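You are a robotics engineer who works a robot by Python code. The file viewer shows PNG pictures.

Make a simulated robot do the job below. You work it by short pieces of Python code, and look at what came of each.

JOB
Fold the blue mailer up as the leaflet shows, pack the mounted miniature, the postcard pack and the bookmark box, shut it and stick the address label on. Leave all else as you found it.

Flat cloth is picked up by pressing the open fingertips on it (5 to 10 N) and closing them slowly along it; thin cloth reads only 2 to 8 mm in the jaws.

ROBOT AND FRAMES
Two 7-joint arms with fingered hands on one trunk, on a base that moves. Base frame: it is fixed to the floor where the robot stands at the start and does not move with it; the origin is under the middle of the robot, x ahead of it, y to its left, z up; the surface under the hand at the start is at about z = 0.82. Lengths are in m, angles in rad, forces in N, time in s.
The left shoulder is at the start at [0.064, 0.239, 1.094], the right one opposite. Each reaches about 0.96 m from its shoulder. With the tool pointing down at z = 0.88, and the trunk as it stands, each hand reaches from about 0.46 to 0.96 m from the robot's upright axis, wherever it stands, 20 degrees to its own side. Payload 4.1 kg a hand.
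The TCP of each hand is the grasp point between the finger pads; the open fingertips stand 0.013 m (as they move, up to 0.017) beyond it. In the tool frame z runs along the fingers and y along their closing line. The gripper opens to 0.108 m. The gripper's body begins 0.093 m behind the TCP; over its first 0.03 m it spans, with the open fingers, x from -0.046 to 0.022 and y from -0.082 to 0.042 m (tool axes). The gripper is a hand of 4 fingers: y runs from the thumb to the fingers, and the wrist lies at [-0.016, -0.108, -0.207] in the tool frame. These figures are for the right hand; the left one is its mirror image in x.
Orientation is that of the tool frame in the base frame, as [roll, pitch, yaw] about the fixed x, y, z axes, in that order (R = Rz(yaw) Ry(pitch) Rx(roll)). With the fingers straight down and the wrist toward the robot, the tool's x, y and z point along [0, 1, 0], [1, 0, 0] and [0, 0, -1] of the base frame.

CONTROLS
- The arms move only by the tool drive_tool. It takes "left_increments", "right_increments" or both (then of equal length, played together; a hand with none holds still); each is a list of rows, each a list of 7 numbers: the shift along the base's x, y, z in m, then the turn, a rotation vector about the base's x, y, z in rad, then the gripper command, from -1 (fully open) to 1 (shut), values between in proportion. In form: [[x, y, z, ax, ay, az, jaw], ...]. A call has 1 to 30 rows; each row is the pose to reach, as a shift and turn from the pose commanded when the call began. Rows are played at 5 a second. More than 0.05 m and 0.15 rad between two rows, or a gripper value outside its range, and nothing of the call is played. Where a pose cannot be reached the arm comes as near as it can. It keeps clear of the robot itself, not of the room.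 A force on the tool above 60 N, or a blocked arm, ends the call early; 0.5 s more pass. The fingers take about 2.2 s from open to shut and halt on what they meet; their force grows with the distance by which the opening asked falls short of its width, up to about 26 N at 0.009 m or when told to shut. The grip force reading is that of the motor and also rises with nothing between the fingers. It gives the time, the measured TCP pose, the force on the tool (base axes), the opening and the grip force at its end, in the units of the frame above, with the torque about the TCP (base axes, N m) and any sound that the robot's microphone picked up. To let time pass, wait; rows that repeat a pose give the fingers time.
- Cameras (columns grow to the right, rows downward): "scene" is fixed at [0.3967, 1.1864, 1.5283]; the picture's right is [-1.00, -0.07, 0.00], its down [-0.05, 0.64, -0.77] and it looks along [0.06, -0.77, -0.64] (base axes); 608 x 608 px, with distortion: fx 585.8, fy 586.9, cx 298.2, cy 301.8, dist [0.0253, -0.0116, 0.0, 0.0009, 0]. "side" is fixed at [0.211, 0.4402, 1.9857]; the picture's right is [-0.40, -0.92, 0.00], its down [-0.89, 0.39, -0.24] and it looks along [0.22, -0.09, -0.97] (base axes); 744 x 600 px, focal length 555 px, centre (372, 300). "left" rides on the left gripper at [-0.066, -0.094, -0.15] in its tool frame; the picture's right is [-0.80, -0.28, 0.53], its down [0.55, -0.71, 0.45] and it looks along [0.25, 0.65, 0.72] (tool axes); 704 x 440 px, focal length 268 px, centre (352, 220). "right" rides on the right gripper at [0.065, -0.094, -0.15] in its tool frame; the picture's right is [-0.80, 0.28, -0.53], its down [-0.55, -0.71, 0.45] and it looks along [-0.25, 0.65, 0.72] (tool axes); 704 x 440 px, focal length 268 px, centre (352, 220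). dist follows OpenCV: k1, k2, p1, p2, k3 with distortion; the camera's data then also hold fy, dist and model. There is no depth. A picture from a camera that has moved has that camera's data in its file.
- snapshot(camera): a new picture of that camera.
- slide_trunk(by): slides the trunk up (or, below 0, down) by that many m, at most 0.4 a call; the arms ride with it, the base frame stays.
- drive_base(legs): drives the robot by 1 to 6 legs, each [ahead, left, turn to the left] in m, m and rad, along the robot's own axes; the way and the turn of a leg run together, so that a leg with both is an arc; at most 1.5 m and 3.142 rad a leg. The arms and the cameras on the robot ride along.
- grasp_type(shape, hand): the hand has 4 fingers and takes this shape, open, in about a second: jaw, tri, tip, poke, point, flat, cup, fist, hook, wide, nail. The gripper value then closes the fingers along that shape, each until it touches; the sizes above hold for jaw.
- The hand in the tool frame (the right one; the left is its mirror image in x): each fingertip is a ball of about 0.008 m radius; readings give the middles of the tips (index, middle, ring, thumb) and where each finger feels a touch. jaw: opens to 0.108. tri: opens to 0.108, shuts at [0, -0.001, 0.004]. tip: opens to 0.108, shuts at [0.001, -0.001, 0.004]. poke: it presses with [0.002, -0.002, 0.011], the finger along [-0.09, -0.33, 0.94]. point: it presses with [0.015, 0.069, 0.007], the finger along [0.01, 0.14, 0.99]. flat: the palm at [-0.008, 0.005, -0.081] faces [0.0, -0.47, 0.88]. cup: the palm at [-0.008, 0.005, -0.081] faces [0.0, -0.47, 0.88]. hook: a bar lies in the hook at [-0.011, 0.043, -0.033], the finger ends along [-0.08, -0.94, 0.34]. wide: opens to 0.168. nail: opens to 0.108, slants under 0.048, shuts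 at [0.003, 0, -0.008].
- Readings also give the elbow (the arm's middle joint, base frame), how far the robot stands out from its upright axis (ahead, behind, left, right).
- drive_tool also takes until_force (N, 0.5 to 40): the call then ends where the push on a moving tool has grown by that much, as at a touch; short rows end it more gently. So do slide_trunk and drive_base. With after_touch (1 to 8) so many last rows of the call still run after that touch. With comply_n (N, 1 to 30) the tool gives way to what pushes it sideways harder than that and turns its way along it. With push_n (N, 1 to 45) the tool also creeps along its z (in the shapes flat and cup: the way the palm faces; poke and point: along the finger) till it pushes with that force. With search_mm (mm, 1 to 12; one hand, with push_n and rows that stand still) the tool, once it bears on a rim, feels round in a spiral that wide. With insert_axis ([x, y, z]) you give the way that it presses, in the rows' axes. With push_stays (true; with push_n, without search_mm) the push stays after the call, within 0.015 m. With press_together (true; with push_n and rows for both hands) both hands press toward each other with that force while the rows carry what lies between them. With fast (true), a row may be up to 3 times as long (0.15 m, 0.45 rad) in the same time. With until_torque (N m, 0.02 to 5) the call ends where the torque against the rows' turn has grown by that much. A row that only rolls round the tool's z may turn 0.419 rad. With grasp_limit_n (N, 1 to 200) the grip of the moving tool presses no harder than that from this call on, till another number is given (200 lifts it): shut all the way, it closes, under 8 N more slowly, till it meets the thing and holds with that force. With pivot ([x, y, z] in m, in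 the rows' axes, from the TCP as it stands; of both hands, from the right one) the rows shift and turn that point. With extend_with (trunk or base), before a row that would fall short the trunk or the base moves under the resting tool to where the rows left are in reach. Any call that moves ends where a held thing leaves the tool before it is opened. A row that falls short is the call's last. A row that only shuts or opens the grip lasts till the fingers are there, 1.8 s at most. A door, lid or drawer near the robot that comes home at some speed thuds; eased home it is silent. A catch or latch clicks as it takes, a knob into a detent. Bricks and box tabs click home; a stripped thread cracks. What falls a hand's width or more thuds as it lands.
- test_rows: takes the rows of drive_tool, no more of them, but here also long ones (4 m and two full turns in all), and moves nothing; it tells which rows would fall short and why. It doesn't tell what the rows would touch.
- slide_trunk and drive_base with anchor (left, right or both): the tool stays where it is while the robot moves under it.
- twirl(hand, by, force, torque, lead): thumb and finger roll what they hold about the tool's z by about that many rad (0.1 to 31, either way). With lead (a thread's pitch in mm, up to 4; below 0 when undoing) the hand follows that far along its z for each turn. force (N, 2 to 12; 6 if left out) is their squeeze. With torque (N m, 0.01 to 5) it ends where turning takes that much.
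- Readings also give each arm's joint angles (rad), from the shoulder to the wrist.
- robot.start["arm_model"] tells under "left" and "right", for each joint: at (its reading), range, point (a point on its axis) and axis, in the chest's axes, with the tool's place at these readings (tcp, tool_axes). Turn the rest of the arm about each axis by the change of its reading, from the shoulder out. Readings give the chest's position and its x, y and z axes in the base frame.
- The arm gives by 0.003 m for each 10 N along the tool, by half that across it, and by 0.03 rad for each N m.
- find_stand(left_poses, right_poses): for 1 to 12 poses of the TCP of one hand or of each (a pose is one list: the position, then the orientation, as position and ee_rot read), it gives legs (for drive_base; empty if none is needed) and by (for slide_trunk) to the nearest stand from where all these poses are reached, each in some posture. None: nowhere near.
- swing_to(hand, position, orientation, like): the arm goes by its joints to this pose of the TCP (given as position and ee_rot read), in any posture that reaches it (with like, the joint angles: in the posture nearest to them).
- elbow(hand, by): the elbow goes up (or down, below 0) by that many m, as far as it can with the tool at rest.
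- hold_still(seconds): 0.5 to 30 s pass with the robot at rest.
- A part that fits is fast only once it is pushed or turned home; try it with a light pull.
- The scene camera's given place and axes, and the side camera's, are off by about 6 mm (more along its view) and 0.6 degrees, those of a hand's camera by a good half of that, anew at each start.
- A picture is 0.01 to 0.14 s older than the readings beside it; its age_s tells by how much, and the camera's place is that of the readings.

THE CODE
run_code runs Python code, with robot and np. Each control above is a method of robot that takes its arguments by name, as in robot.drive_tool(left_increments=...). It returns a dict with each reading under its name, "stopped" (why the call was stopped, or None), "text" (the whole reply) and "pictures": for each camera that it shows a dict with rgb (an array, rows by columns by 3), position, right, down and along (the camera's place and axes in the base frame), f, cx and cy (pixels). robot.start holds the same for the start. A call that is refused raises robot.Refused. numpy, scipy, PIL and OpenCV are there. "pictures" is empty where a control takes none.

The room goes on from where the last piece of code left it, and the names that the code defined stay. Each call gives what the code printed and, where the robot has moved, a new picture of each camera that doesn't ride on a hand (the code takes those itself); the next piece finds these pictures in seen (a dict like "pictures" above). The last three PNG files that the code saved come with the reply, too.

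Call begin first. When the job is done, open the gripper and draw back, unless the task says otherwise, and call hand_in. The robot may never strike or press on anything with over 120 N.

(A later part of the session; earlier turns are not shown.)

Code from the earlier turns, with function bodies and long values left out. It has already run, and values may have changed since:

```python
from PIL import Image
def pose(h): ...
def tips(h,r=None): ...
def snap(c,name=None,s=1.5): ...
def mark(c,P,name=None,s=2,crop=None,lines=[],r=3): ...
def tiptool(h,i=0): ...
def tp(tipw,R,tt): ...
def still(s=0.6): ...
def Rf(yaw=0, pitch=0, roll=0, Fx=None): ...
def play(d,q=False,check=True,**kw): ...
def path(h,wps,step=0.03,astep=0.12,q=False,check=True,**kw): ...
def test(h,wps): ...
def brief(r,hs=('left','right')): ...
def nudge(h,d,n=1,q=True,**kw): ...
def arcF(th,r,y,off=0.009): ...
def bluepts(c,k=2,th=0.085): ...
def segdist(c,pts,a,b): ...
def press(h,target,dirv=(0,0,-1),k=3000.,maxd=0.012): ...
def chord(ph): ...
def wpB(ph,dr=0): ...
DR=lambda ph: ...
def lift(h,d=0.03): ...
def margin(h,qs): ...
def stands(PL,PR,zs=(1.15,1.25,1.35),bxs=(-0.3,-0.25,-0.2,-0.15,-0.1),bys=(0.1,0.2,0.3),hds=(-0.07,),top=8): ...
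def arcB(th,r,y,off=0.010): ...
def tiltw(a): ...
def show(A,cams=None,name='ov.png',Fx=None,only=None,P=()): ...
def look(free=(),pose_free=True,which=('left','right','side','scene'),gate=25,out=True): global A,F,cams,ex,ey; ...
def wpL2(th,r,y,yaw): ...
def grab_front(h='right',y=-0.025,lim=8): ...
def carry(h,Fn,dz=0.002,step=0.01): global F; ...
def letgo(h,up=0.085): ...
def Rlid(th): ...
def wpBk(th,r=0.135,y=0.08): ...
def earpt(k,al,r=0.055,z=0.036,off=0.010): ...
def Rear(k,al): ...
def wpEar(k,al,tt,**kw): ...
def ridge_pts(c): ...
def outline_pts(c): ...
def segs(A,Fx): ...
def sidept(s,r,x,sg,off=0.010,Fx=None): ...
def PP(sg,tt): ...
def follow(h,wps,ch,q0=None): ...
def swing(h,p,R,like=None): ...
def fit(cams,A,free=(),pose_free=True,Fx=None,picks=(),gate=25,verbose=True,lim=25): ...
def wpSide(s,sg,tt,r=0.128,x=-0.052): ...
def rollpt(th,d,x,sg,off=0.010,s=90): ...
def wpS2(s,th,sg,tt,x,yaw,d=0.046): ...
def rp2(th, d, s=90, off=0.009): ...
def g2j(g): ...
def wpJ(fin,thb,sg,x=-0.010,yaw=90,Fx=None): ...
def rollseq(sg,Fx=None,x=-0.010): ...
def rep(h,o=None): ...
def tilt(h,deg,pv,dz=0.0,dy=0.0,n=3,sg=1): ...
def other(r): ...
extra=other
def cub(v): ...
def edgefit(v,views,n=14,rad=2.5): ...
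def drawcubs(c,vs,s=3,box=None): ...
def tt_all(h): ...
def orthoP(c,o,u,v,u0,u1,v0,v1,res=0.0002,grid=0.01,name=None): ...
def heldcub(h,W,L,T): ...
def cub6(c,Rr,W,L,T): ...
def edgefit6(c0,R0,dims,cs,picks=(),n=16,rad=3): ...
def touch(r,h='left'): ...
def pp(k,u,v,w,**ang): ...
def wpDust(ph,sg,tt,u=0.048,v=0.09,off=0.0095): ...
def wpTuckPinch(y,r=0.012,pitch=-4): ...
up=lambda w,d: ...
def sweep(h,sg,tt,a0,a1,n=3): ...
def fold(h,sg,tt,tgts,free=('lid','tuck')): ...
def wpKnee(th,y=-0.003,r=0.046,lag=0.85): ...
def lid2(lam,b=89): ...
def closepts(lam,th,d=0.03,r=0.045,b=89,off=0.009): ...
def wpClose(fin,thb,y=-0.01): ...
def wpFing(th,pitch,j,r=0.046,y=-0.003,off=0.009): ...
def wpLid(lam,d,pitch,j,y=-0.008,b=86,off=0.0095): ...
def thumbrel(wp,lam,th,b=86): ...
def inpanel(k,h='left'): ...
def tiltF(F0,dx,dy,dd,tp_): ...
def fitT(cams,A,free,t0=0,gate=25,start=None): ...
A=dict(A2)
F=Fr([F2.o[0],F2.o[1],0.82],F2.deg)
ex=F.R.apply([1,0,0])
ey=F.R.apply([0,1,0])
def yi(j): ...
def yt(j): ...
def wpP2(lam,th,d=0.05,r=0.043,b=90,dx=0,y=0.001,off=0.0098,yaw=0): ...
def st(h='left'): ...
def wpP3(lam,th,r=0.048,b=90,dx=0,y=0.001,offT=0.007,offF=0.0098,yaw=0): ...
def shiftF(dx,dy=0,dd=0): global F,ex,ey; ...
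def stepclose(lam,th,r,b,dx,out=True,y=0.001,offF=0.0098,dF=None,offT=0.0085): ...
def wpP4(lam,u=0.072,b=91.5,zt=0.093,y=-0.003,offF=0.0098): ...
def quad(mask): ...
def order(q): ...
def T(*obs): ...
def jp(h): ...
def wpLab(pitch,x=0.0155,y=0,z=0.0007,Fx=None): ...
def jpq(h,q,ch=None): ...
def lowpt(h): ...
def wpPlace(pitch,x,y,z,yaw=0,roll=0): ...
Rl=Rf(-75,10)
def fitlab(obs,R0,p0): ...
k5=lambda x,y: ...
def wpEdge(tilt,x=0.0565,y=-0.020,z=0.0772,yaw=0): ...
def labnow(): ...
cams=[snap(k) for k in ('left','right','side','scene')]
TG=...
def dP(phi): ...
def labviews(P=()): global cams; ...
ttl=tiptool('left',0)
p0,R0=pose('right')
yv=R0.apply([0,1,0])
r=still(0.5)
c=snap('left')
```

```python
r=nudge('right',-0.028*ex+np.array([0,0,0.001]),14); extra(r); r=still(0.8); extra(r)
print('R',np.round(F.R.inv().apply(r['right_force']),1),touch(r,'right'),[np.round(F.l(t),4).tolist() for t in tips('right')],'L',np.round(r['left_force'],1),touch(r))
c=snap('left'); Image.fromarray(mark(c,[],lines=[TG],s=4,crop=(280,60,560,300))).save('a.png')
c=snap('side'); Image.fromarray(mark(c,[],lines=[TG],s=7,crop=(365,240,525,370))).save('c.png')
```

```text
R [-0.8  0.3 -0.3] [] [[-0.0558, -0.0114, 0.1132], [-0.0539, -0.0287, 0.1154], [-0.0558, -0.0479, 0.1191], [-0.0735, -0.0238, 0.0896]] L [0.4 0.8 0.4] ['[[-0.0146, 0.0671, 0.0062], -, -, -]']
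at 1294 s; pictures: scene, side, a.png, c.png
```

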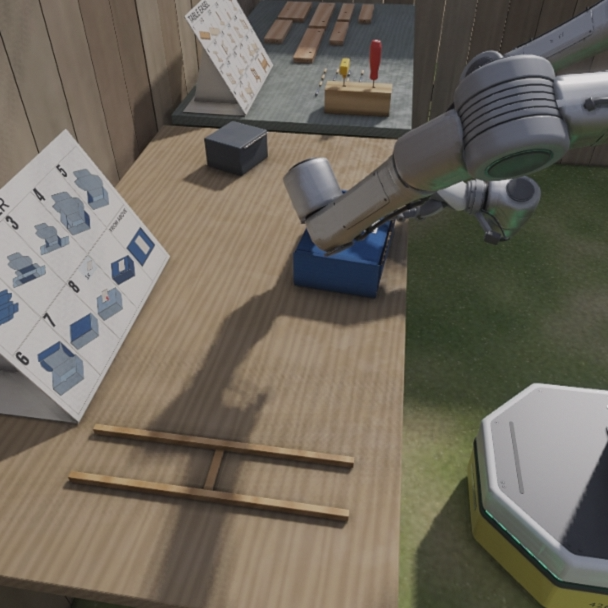

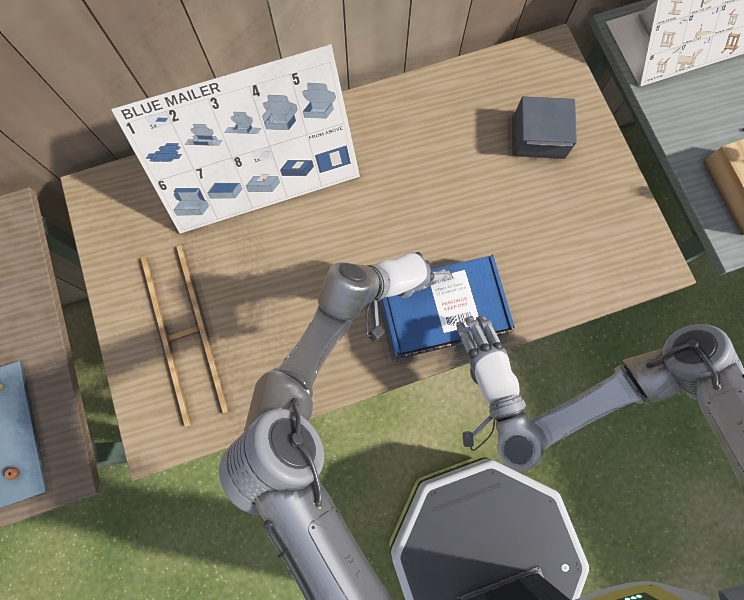

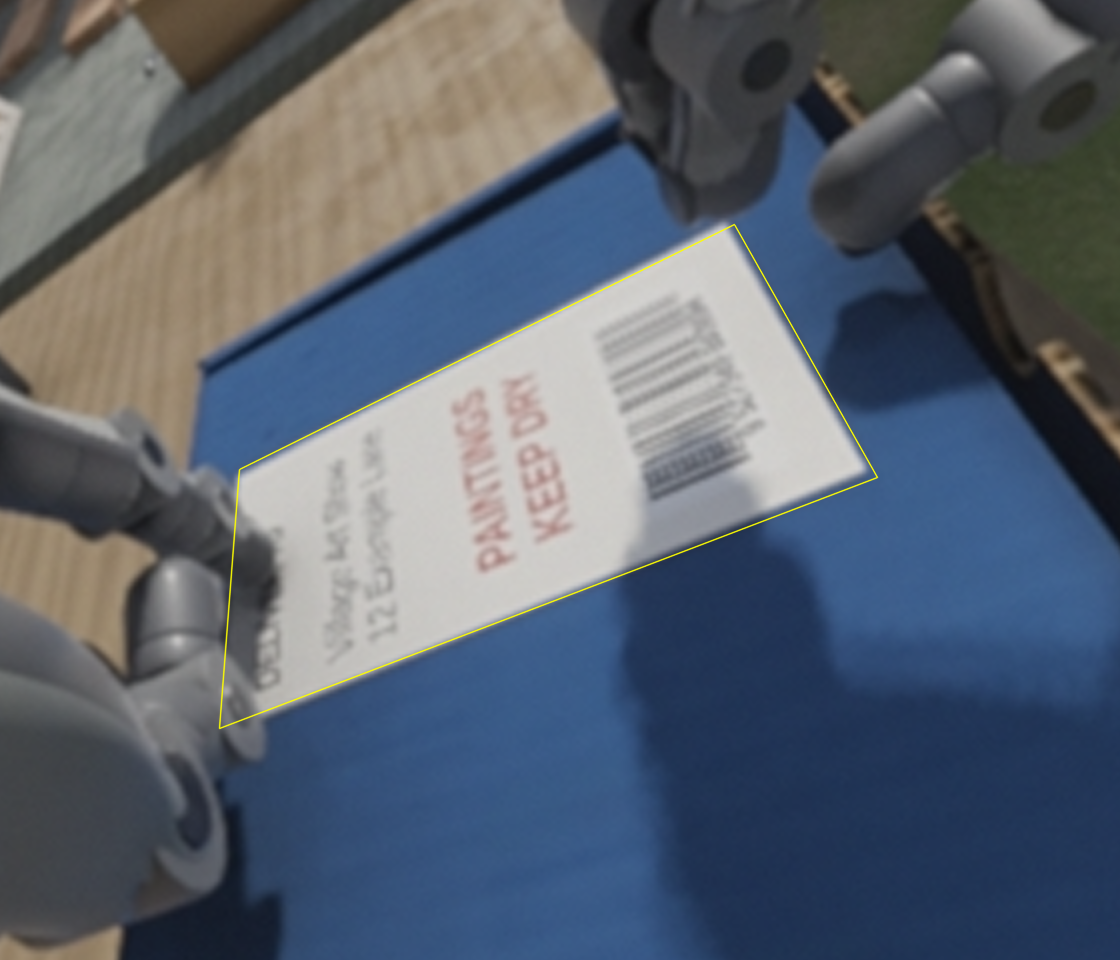

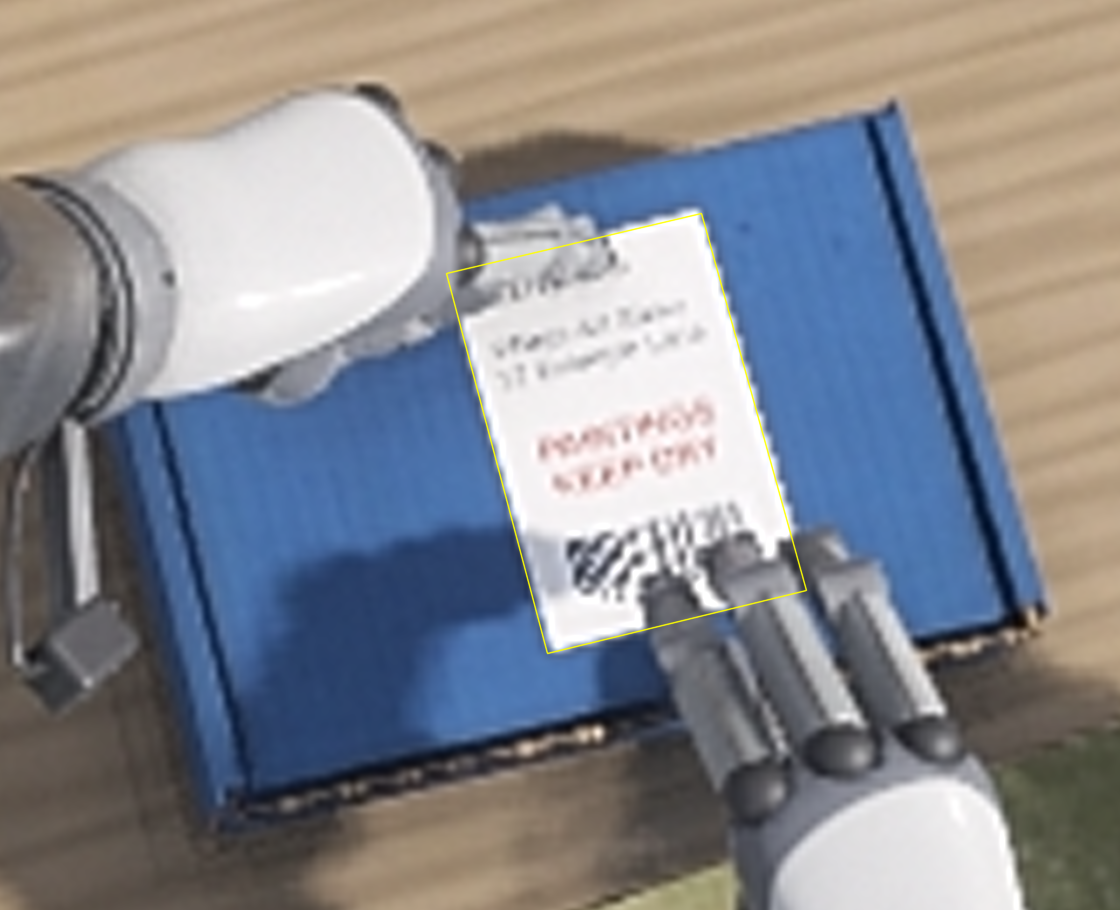

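```python
p0,R0=pose('right')
r=path('right',[(p0+np.array([0,0,0.03])-0.005*ex,R0),(F.w(-0.03,-0.14,0.19),Rf(10,45)),(F.w(0.02,-0.24,0.17),Rf(40,20))],step=0.02,q=True); extra(r)
def pressat(x,y,N,hold=1.2,first=False):
    zt=0.0769-(0.0565-x)*0.049+0.009
    if not first:
        r=path('left',[(tp(F.w(x,y,zt+0.012),Rl,ttl),Rl),(tp(F.w(x,y,zt+0.002),Rl,ttl),Rl)],step=0.012,q=True); extra(r)
    tot=0
    for i in range(9):
        r=still(0.5); extra(r); f=r['left_force'][2]
        if f>N*0.88 or tot>0.012: break
        s=min(max((N-f)/3200.,0.0005),0.002); tot+=s; r=nudge('left',[0,0,-s],1); extra(r)
    r=still(hold); extra(r); print('at',np.round(F.l(tips('left')[0]),4),'F',np.round(F.R.inv().apply(r['left_force']),1),'went %.4f'%tot,touch(r))
    r=nudge('left',[0,0,0.016],4); extra(r)
pressat(0.05,-0.021,8,first=True)
pressat(0.0,-0.021,10,hold=2)
c=snap('left'); Image.fromarray(mark(c,[],lines=[TG],s=3,crop=(200,40,580,340))).save('a.png')
c=snap('right'); Image.fromarray(mark(c,[],lines=[TG],s=1.6)).save('b.png')
```

```text
at [ 0.0501 -0.0223  0.084 ] F [-1.1  0.6  7.4] went 0.0065 ['[[-0.015, 0.0667, 0.005], -, -, -]']
at [ 0.0006 -0.0233  0.0806] F [ 1.  -1.2  9.1] went 0.0125 ['[[-0.0152, 0.0669, 0.0037], -, -, -]']
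at 1321 s; pictures: scene, side, a.png, b.png
```

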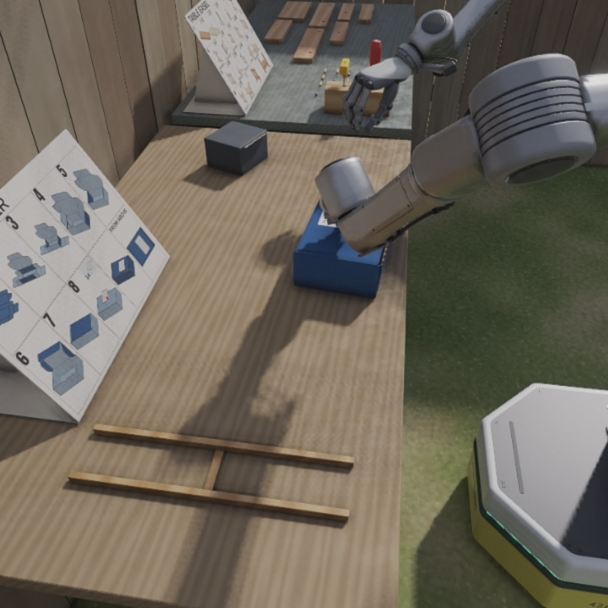

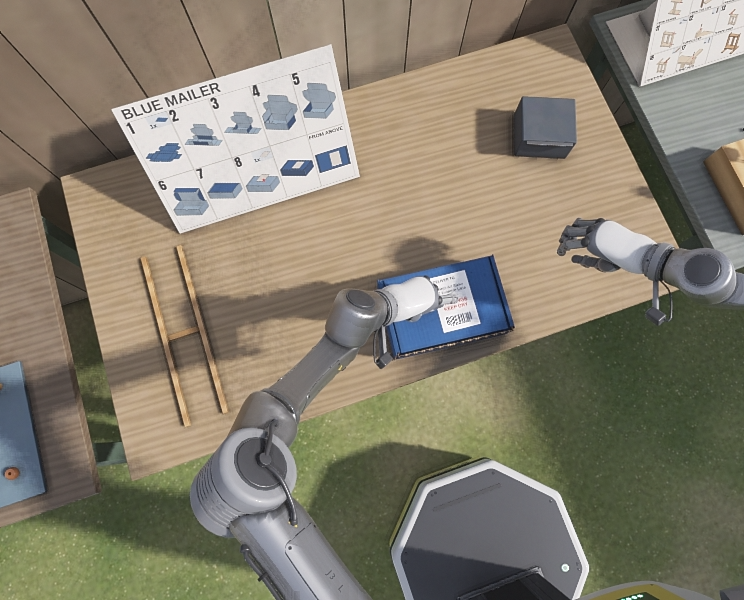

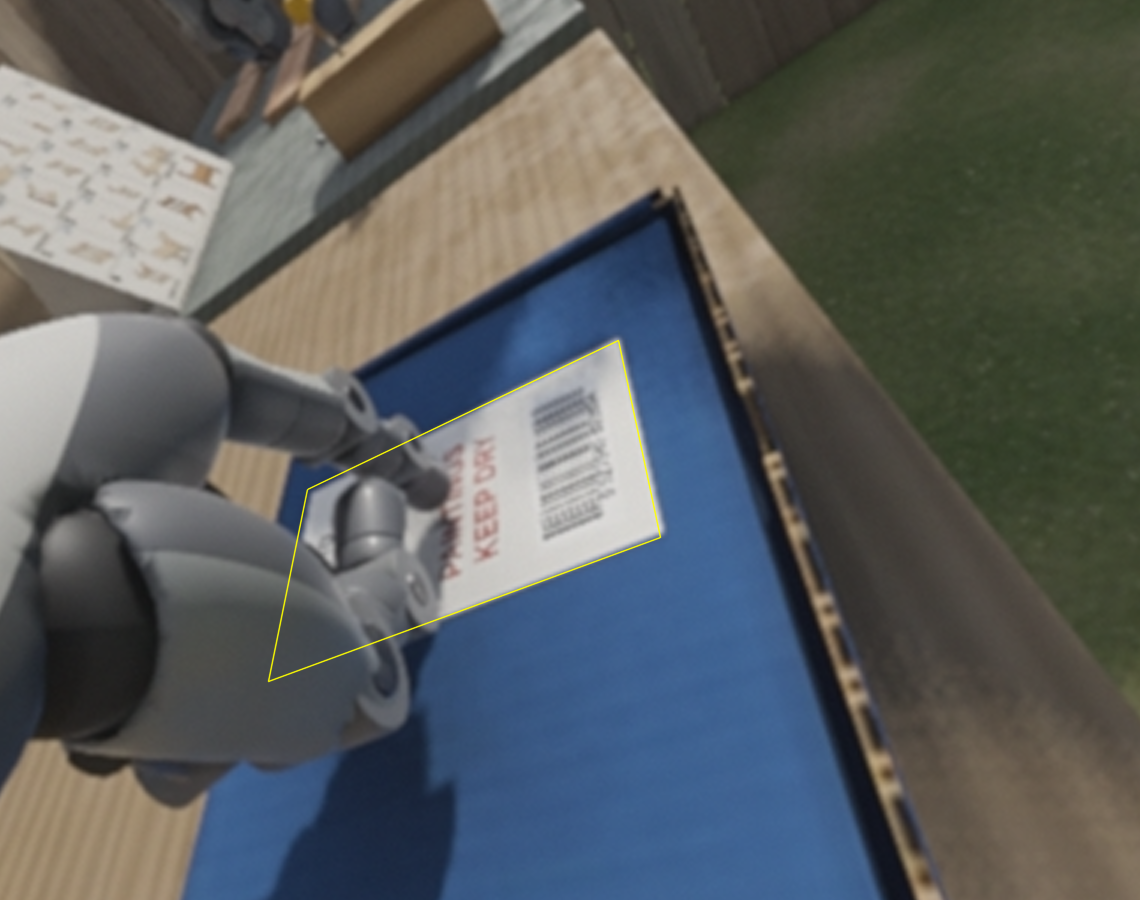

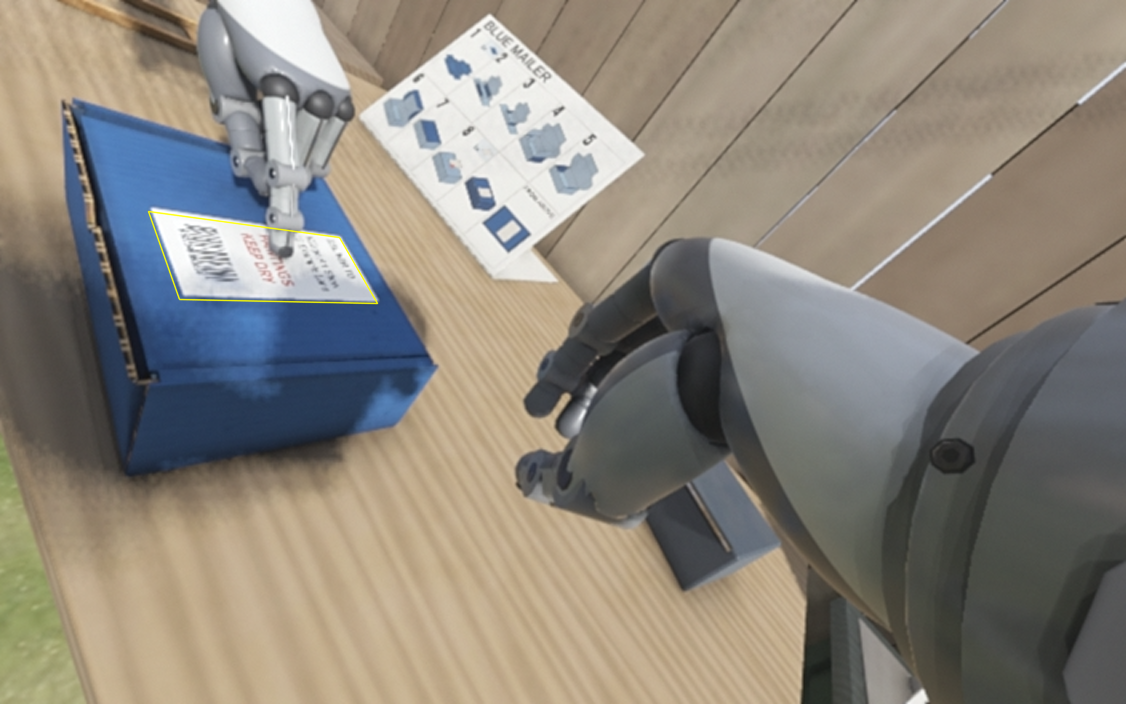

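```python
def pressat(x,y,N,hold=1.0):
    zt=0.0769-(0.0565-x)*0.049+0.0085
    r=path('left',[(tp(F.w(x,y,zt+0.012),Rl,ttl),Rl),(tp(F.w(x,y,zt-0.002),Rl,ttl),Rl)],step=0.008,q=True); extra(r)
    tot=0
    for i in range(9):
        r=still(0.5); extra(r); f=r['left_force'][2]
        if f>N*0.88 or tot>0.011: break
        s=min(max((N-f)/2000.,0.0008),0.0025); tot+=s; r=nudge('left',[0,0,-s],1); extra(r)
    r=still(hold); extra(r); print('at',np.round(F.l(tips('left')[0]),4),'F',np.round(F.R.inv().apply(r['left_force']),1),'went %.4f'%tot)
    r=nudge('left',[0,0,0.02],4); extra(r)
for x,y in ((-0.042,-0.019),(-0.044,-0.045),(-0.044,0.007),(0.043,0.007),(0.043,-0.045)): pressat(x,y,8)
c=snap('left'); Image.fromarray(mark(c,[],lines=[TG],s=3,crop=(200,40,580,340))).save('a.png')
cT0=snap('right'); Image.fromarray(mark(cT0,[],lines=[TG],s=4,crop=(20,40,300,310))).save('b.png')
```

```text
at [-0.0416 -0.0195  0.0803] F [ 0.7 -1.6  7.9] went 0.0062
at [-0.0426 -0.0449  0.0803] F [0.  0.  7.9] went 0.0069
at [-0.0432  0.0062  0.0797] F [-0.1 -0.9  7.1] went 0.0048
at [0.0439 0.0066 0.0821] F [-0.1  1.1  8. ] went 0.0059
at [ 0.0429 -0.0469  0.0823] F [-0.1  0.4  8.7] went 0.0074
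at 1367 s; pictures: scene, side, a.png, b.png
```

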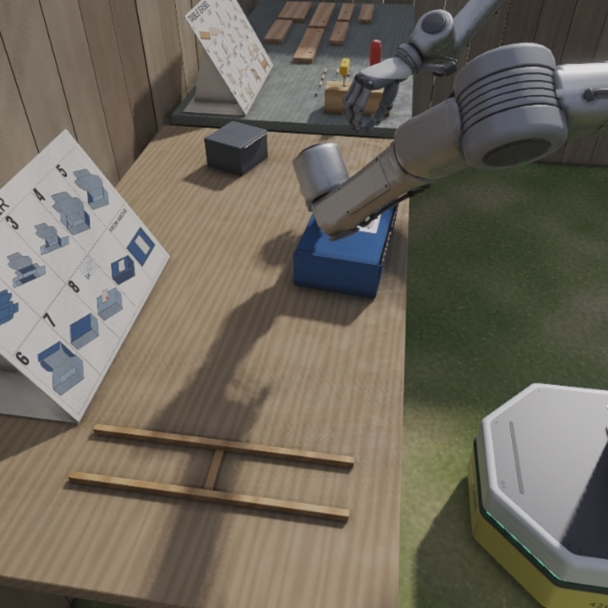

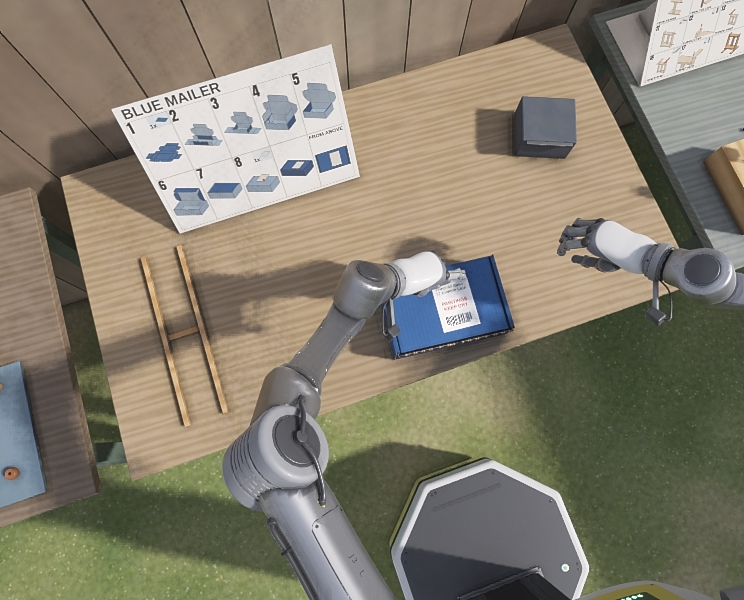

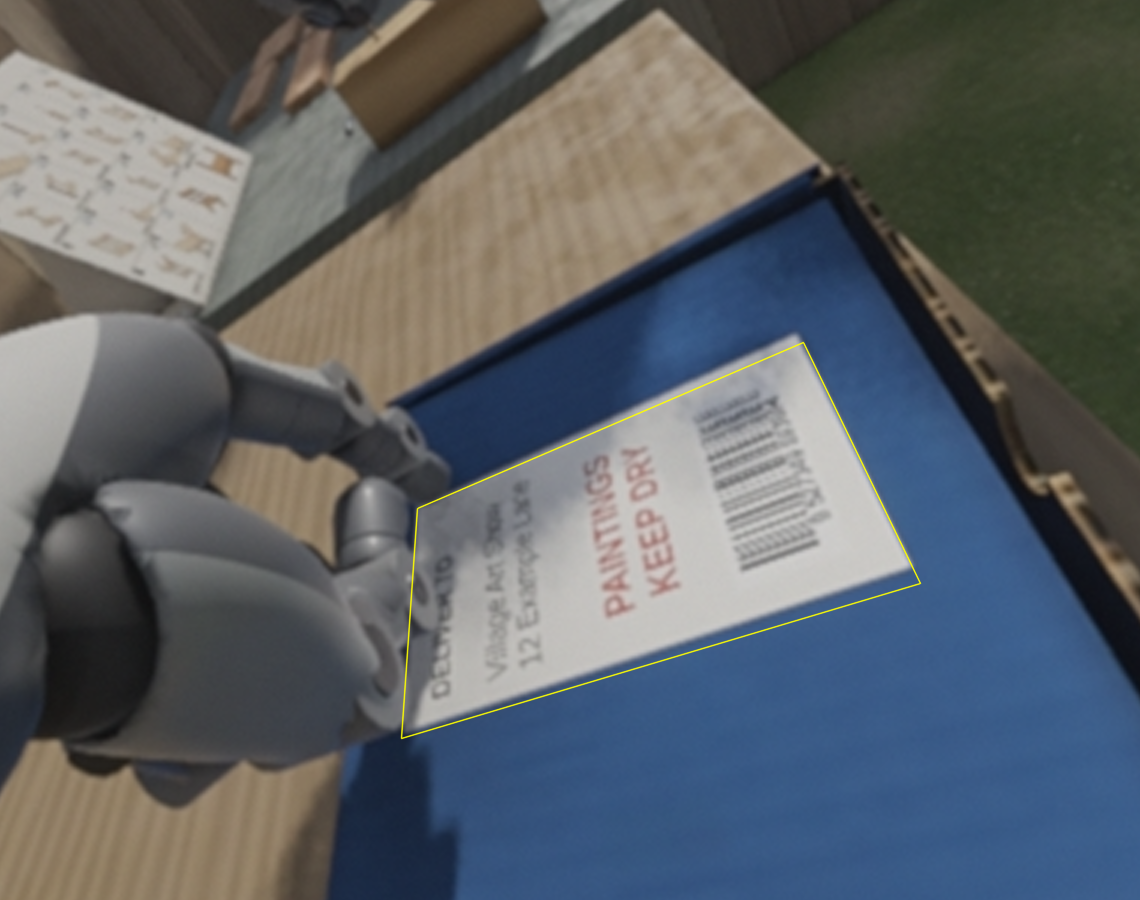

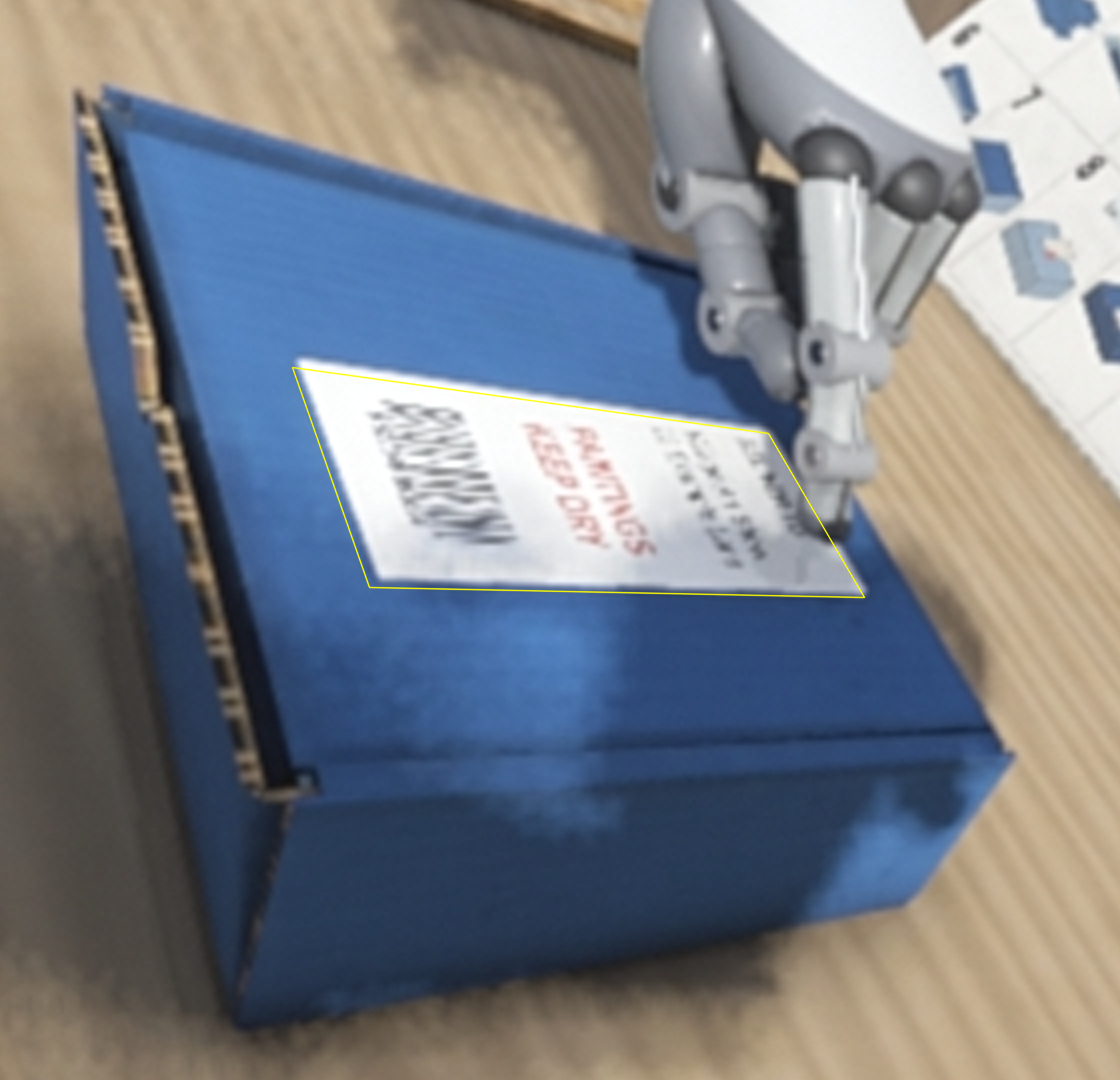

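```python
zt=0.0769-0.0565*0.049+0.0085
r=path('left',[(tp(F.w(0,-0.02,zt+0.015),Rl,ttl),Rl),(tp(F.w(0,-0.02,zt+0.001),Rl,ttl),Rl)],step=0.008,q=True)
for i in range(8):
    r=still(0.7); f=r['left_force'][2]
    if f>2.0 and touch(r): break
    nudge('left',[0,0,-0.0008],1)
print('press',np.round(F.R.inv().apply(r['left_force']),1),F.l(tips('left')[0]))
cT0=snap('right')
r=nudge('left',0.007*ex,7); extra(r); r=still(0.7); print('drag',np.round(F.R.inv().apply(r['left_force']),1),F.l(tips('left')[0]),touch(r))
cT1=snap('right')
r=nudge('left',[0,0,0.02],4); still(0.5); cT2=snap('right')
ims=[np.array(Image.fromarray(c['rgb']).crop((20,40,300,310)).resize((700,675),Image.LANCZOS)) for c in (cT0,cT1,cT2)]
d=np.clip(np.abs(ims[0].astype(int)-ims[1].astype(int))*3,0,255).astype(np.uint8)
Image.fromarray(np.vstack([np.hstack(ims[:2]),np.hstack([ims[2],d])])).save('a.png')
```

```text
press [-1.4  0.6  2.6] [-0.0018 -0.019   0.0827]
drag [-0.7 -1.1  2.3] [ 0.0059 -0.0179  0.0823] ['[[-0.0139, 0.0656, 0.0048], -, -, -]']
at 1380 s; pictures: scene, side, a.png
```

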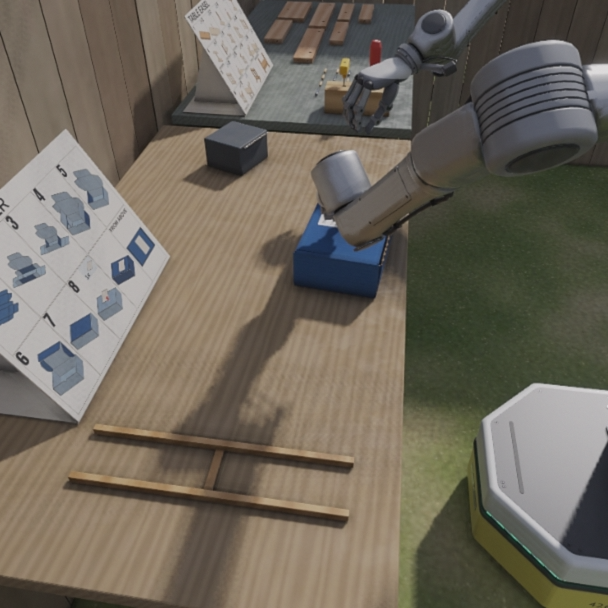

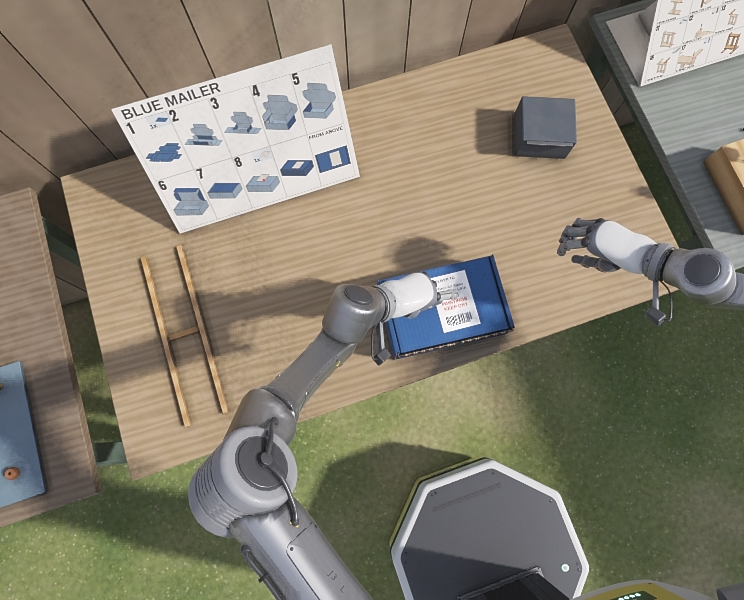

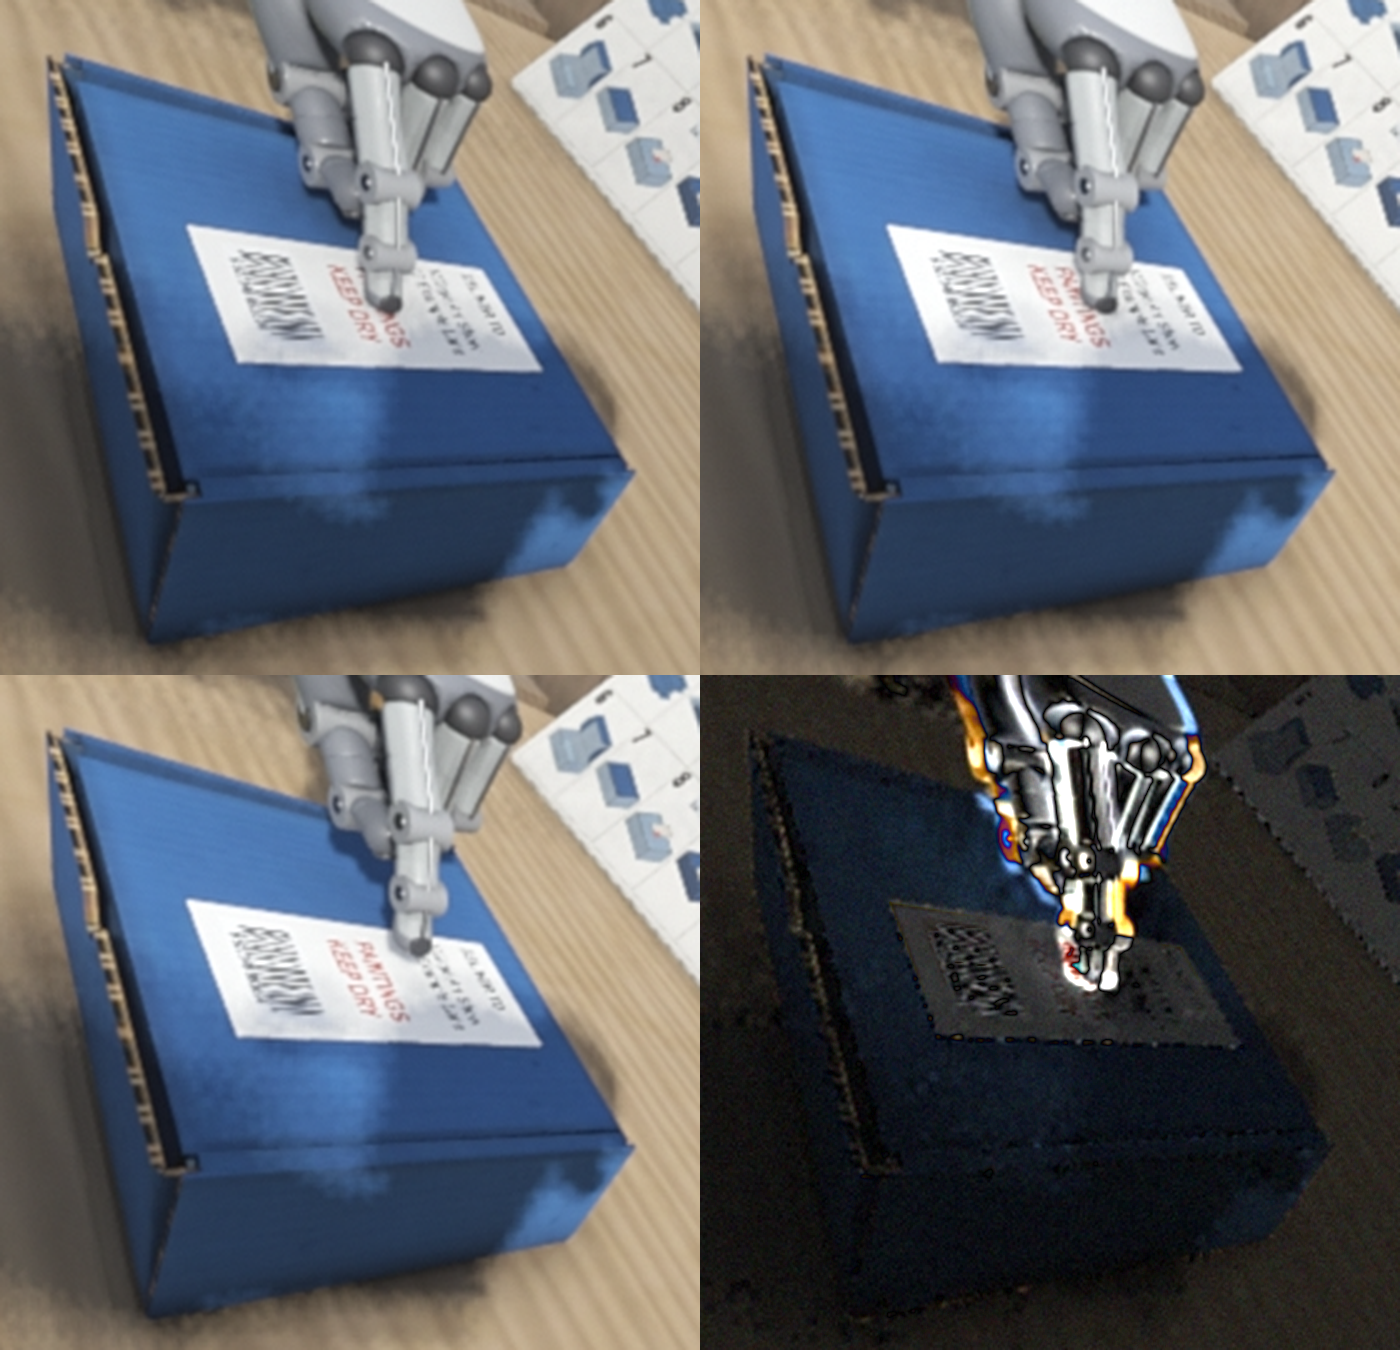

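```python
def pressat(x,y,N,hold=1.0):
    zt=0.0769-(0.0565-x)*0.049+0.0085
    r=path('left',[(tp(F.w(x,y,zt+0.012),Rl,ttl),Rl),(tp(F.w(x,y,zt-0.003),Rl,ttl),Rl)],step=0.008,q=True); extra(r)
    tot=0
    for i in range(9):
        r=still(0.5); extra(r); f=r['left_force'][2]
        if f>N*0.9 or tot>0.014: break
        s=min(max((N-f)/2000.,0.0008),0.0025); tot+=s; r=nudge('left',[0,0,-s],1); extra(r)
    r=still(hold); extra(r); print('at',np.round(F.l(tips('left')[0]),4),'F',np.round(F.R.inv().apply(r['left_force']),1),'went %.4f'%tot)
    r=nudge('left',[0,0,0.028],5); extra(r)
pressat(0.004,-0.019,13,hold=2)
Rv=Rf(-50,10)
r=path('left',[(tp(F.w(0.02,0.03,0.16),Rl,ttl),Rl),(tp(F.w(0.04,0.16,0.16),Rv,ttl),Rv)],step=0.02,q=True); extra(r); r=still(3); extra(r)
look(free=('f',),gate=10); print(A)
Image.fromarray(cams[0]['rgb']).resize((1408,880),Image.LANCZOS).save('a.png')
```

```text
at [ 0.0047 -0.0212  0.0811] F [-1.   1.7 11.9] went 0.0063
fit: o [0.3807 0.2027 0.82  ] deg -10.55 {'f': 87.4} median px 0.76 n [435, 483, 126, 64]
{'f': 87.37309899189299, 'b': 91.5, 'fl': 90, 'fr': 90, 'bl': 90, 'br': 90, 'lid': 91.3, 'tuck': 86, 'dl': 95, 'dr': 93.5, 'sl': 90, 'sr': 90, 'il': 180, 'ir': 180}
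at 1394 s; pictures: scene, side, ov1.png, ov2.png, a.png
```

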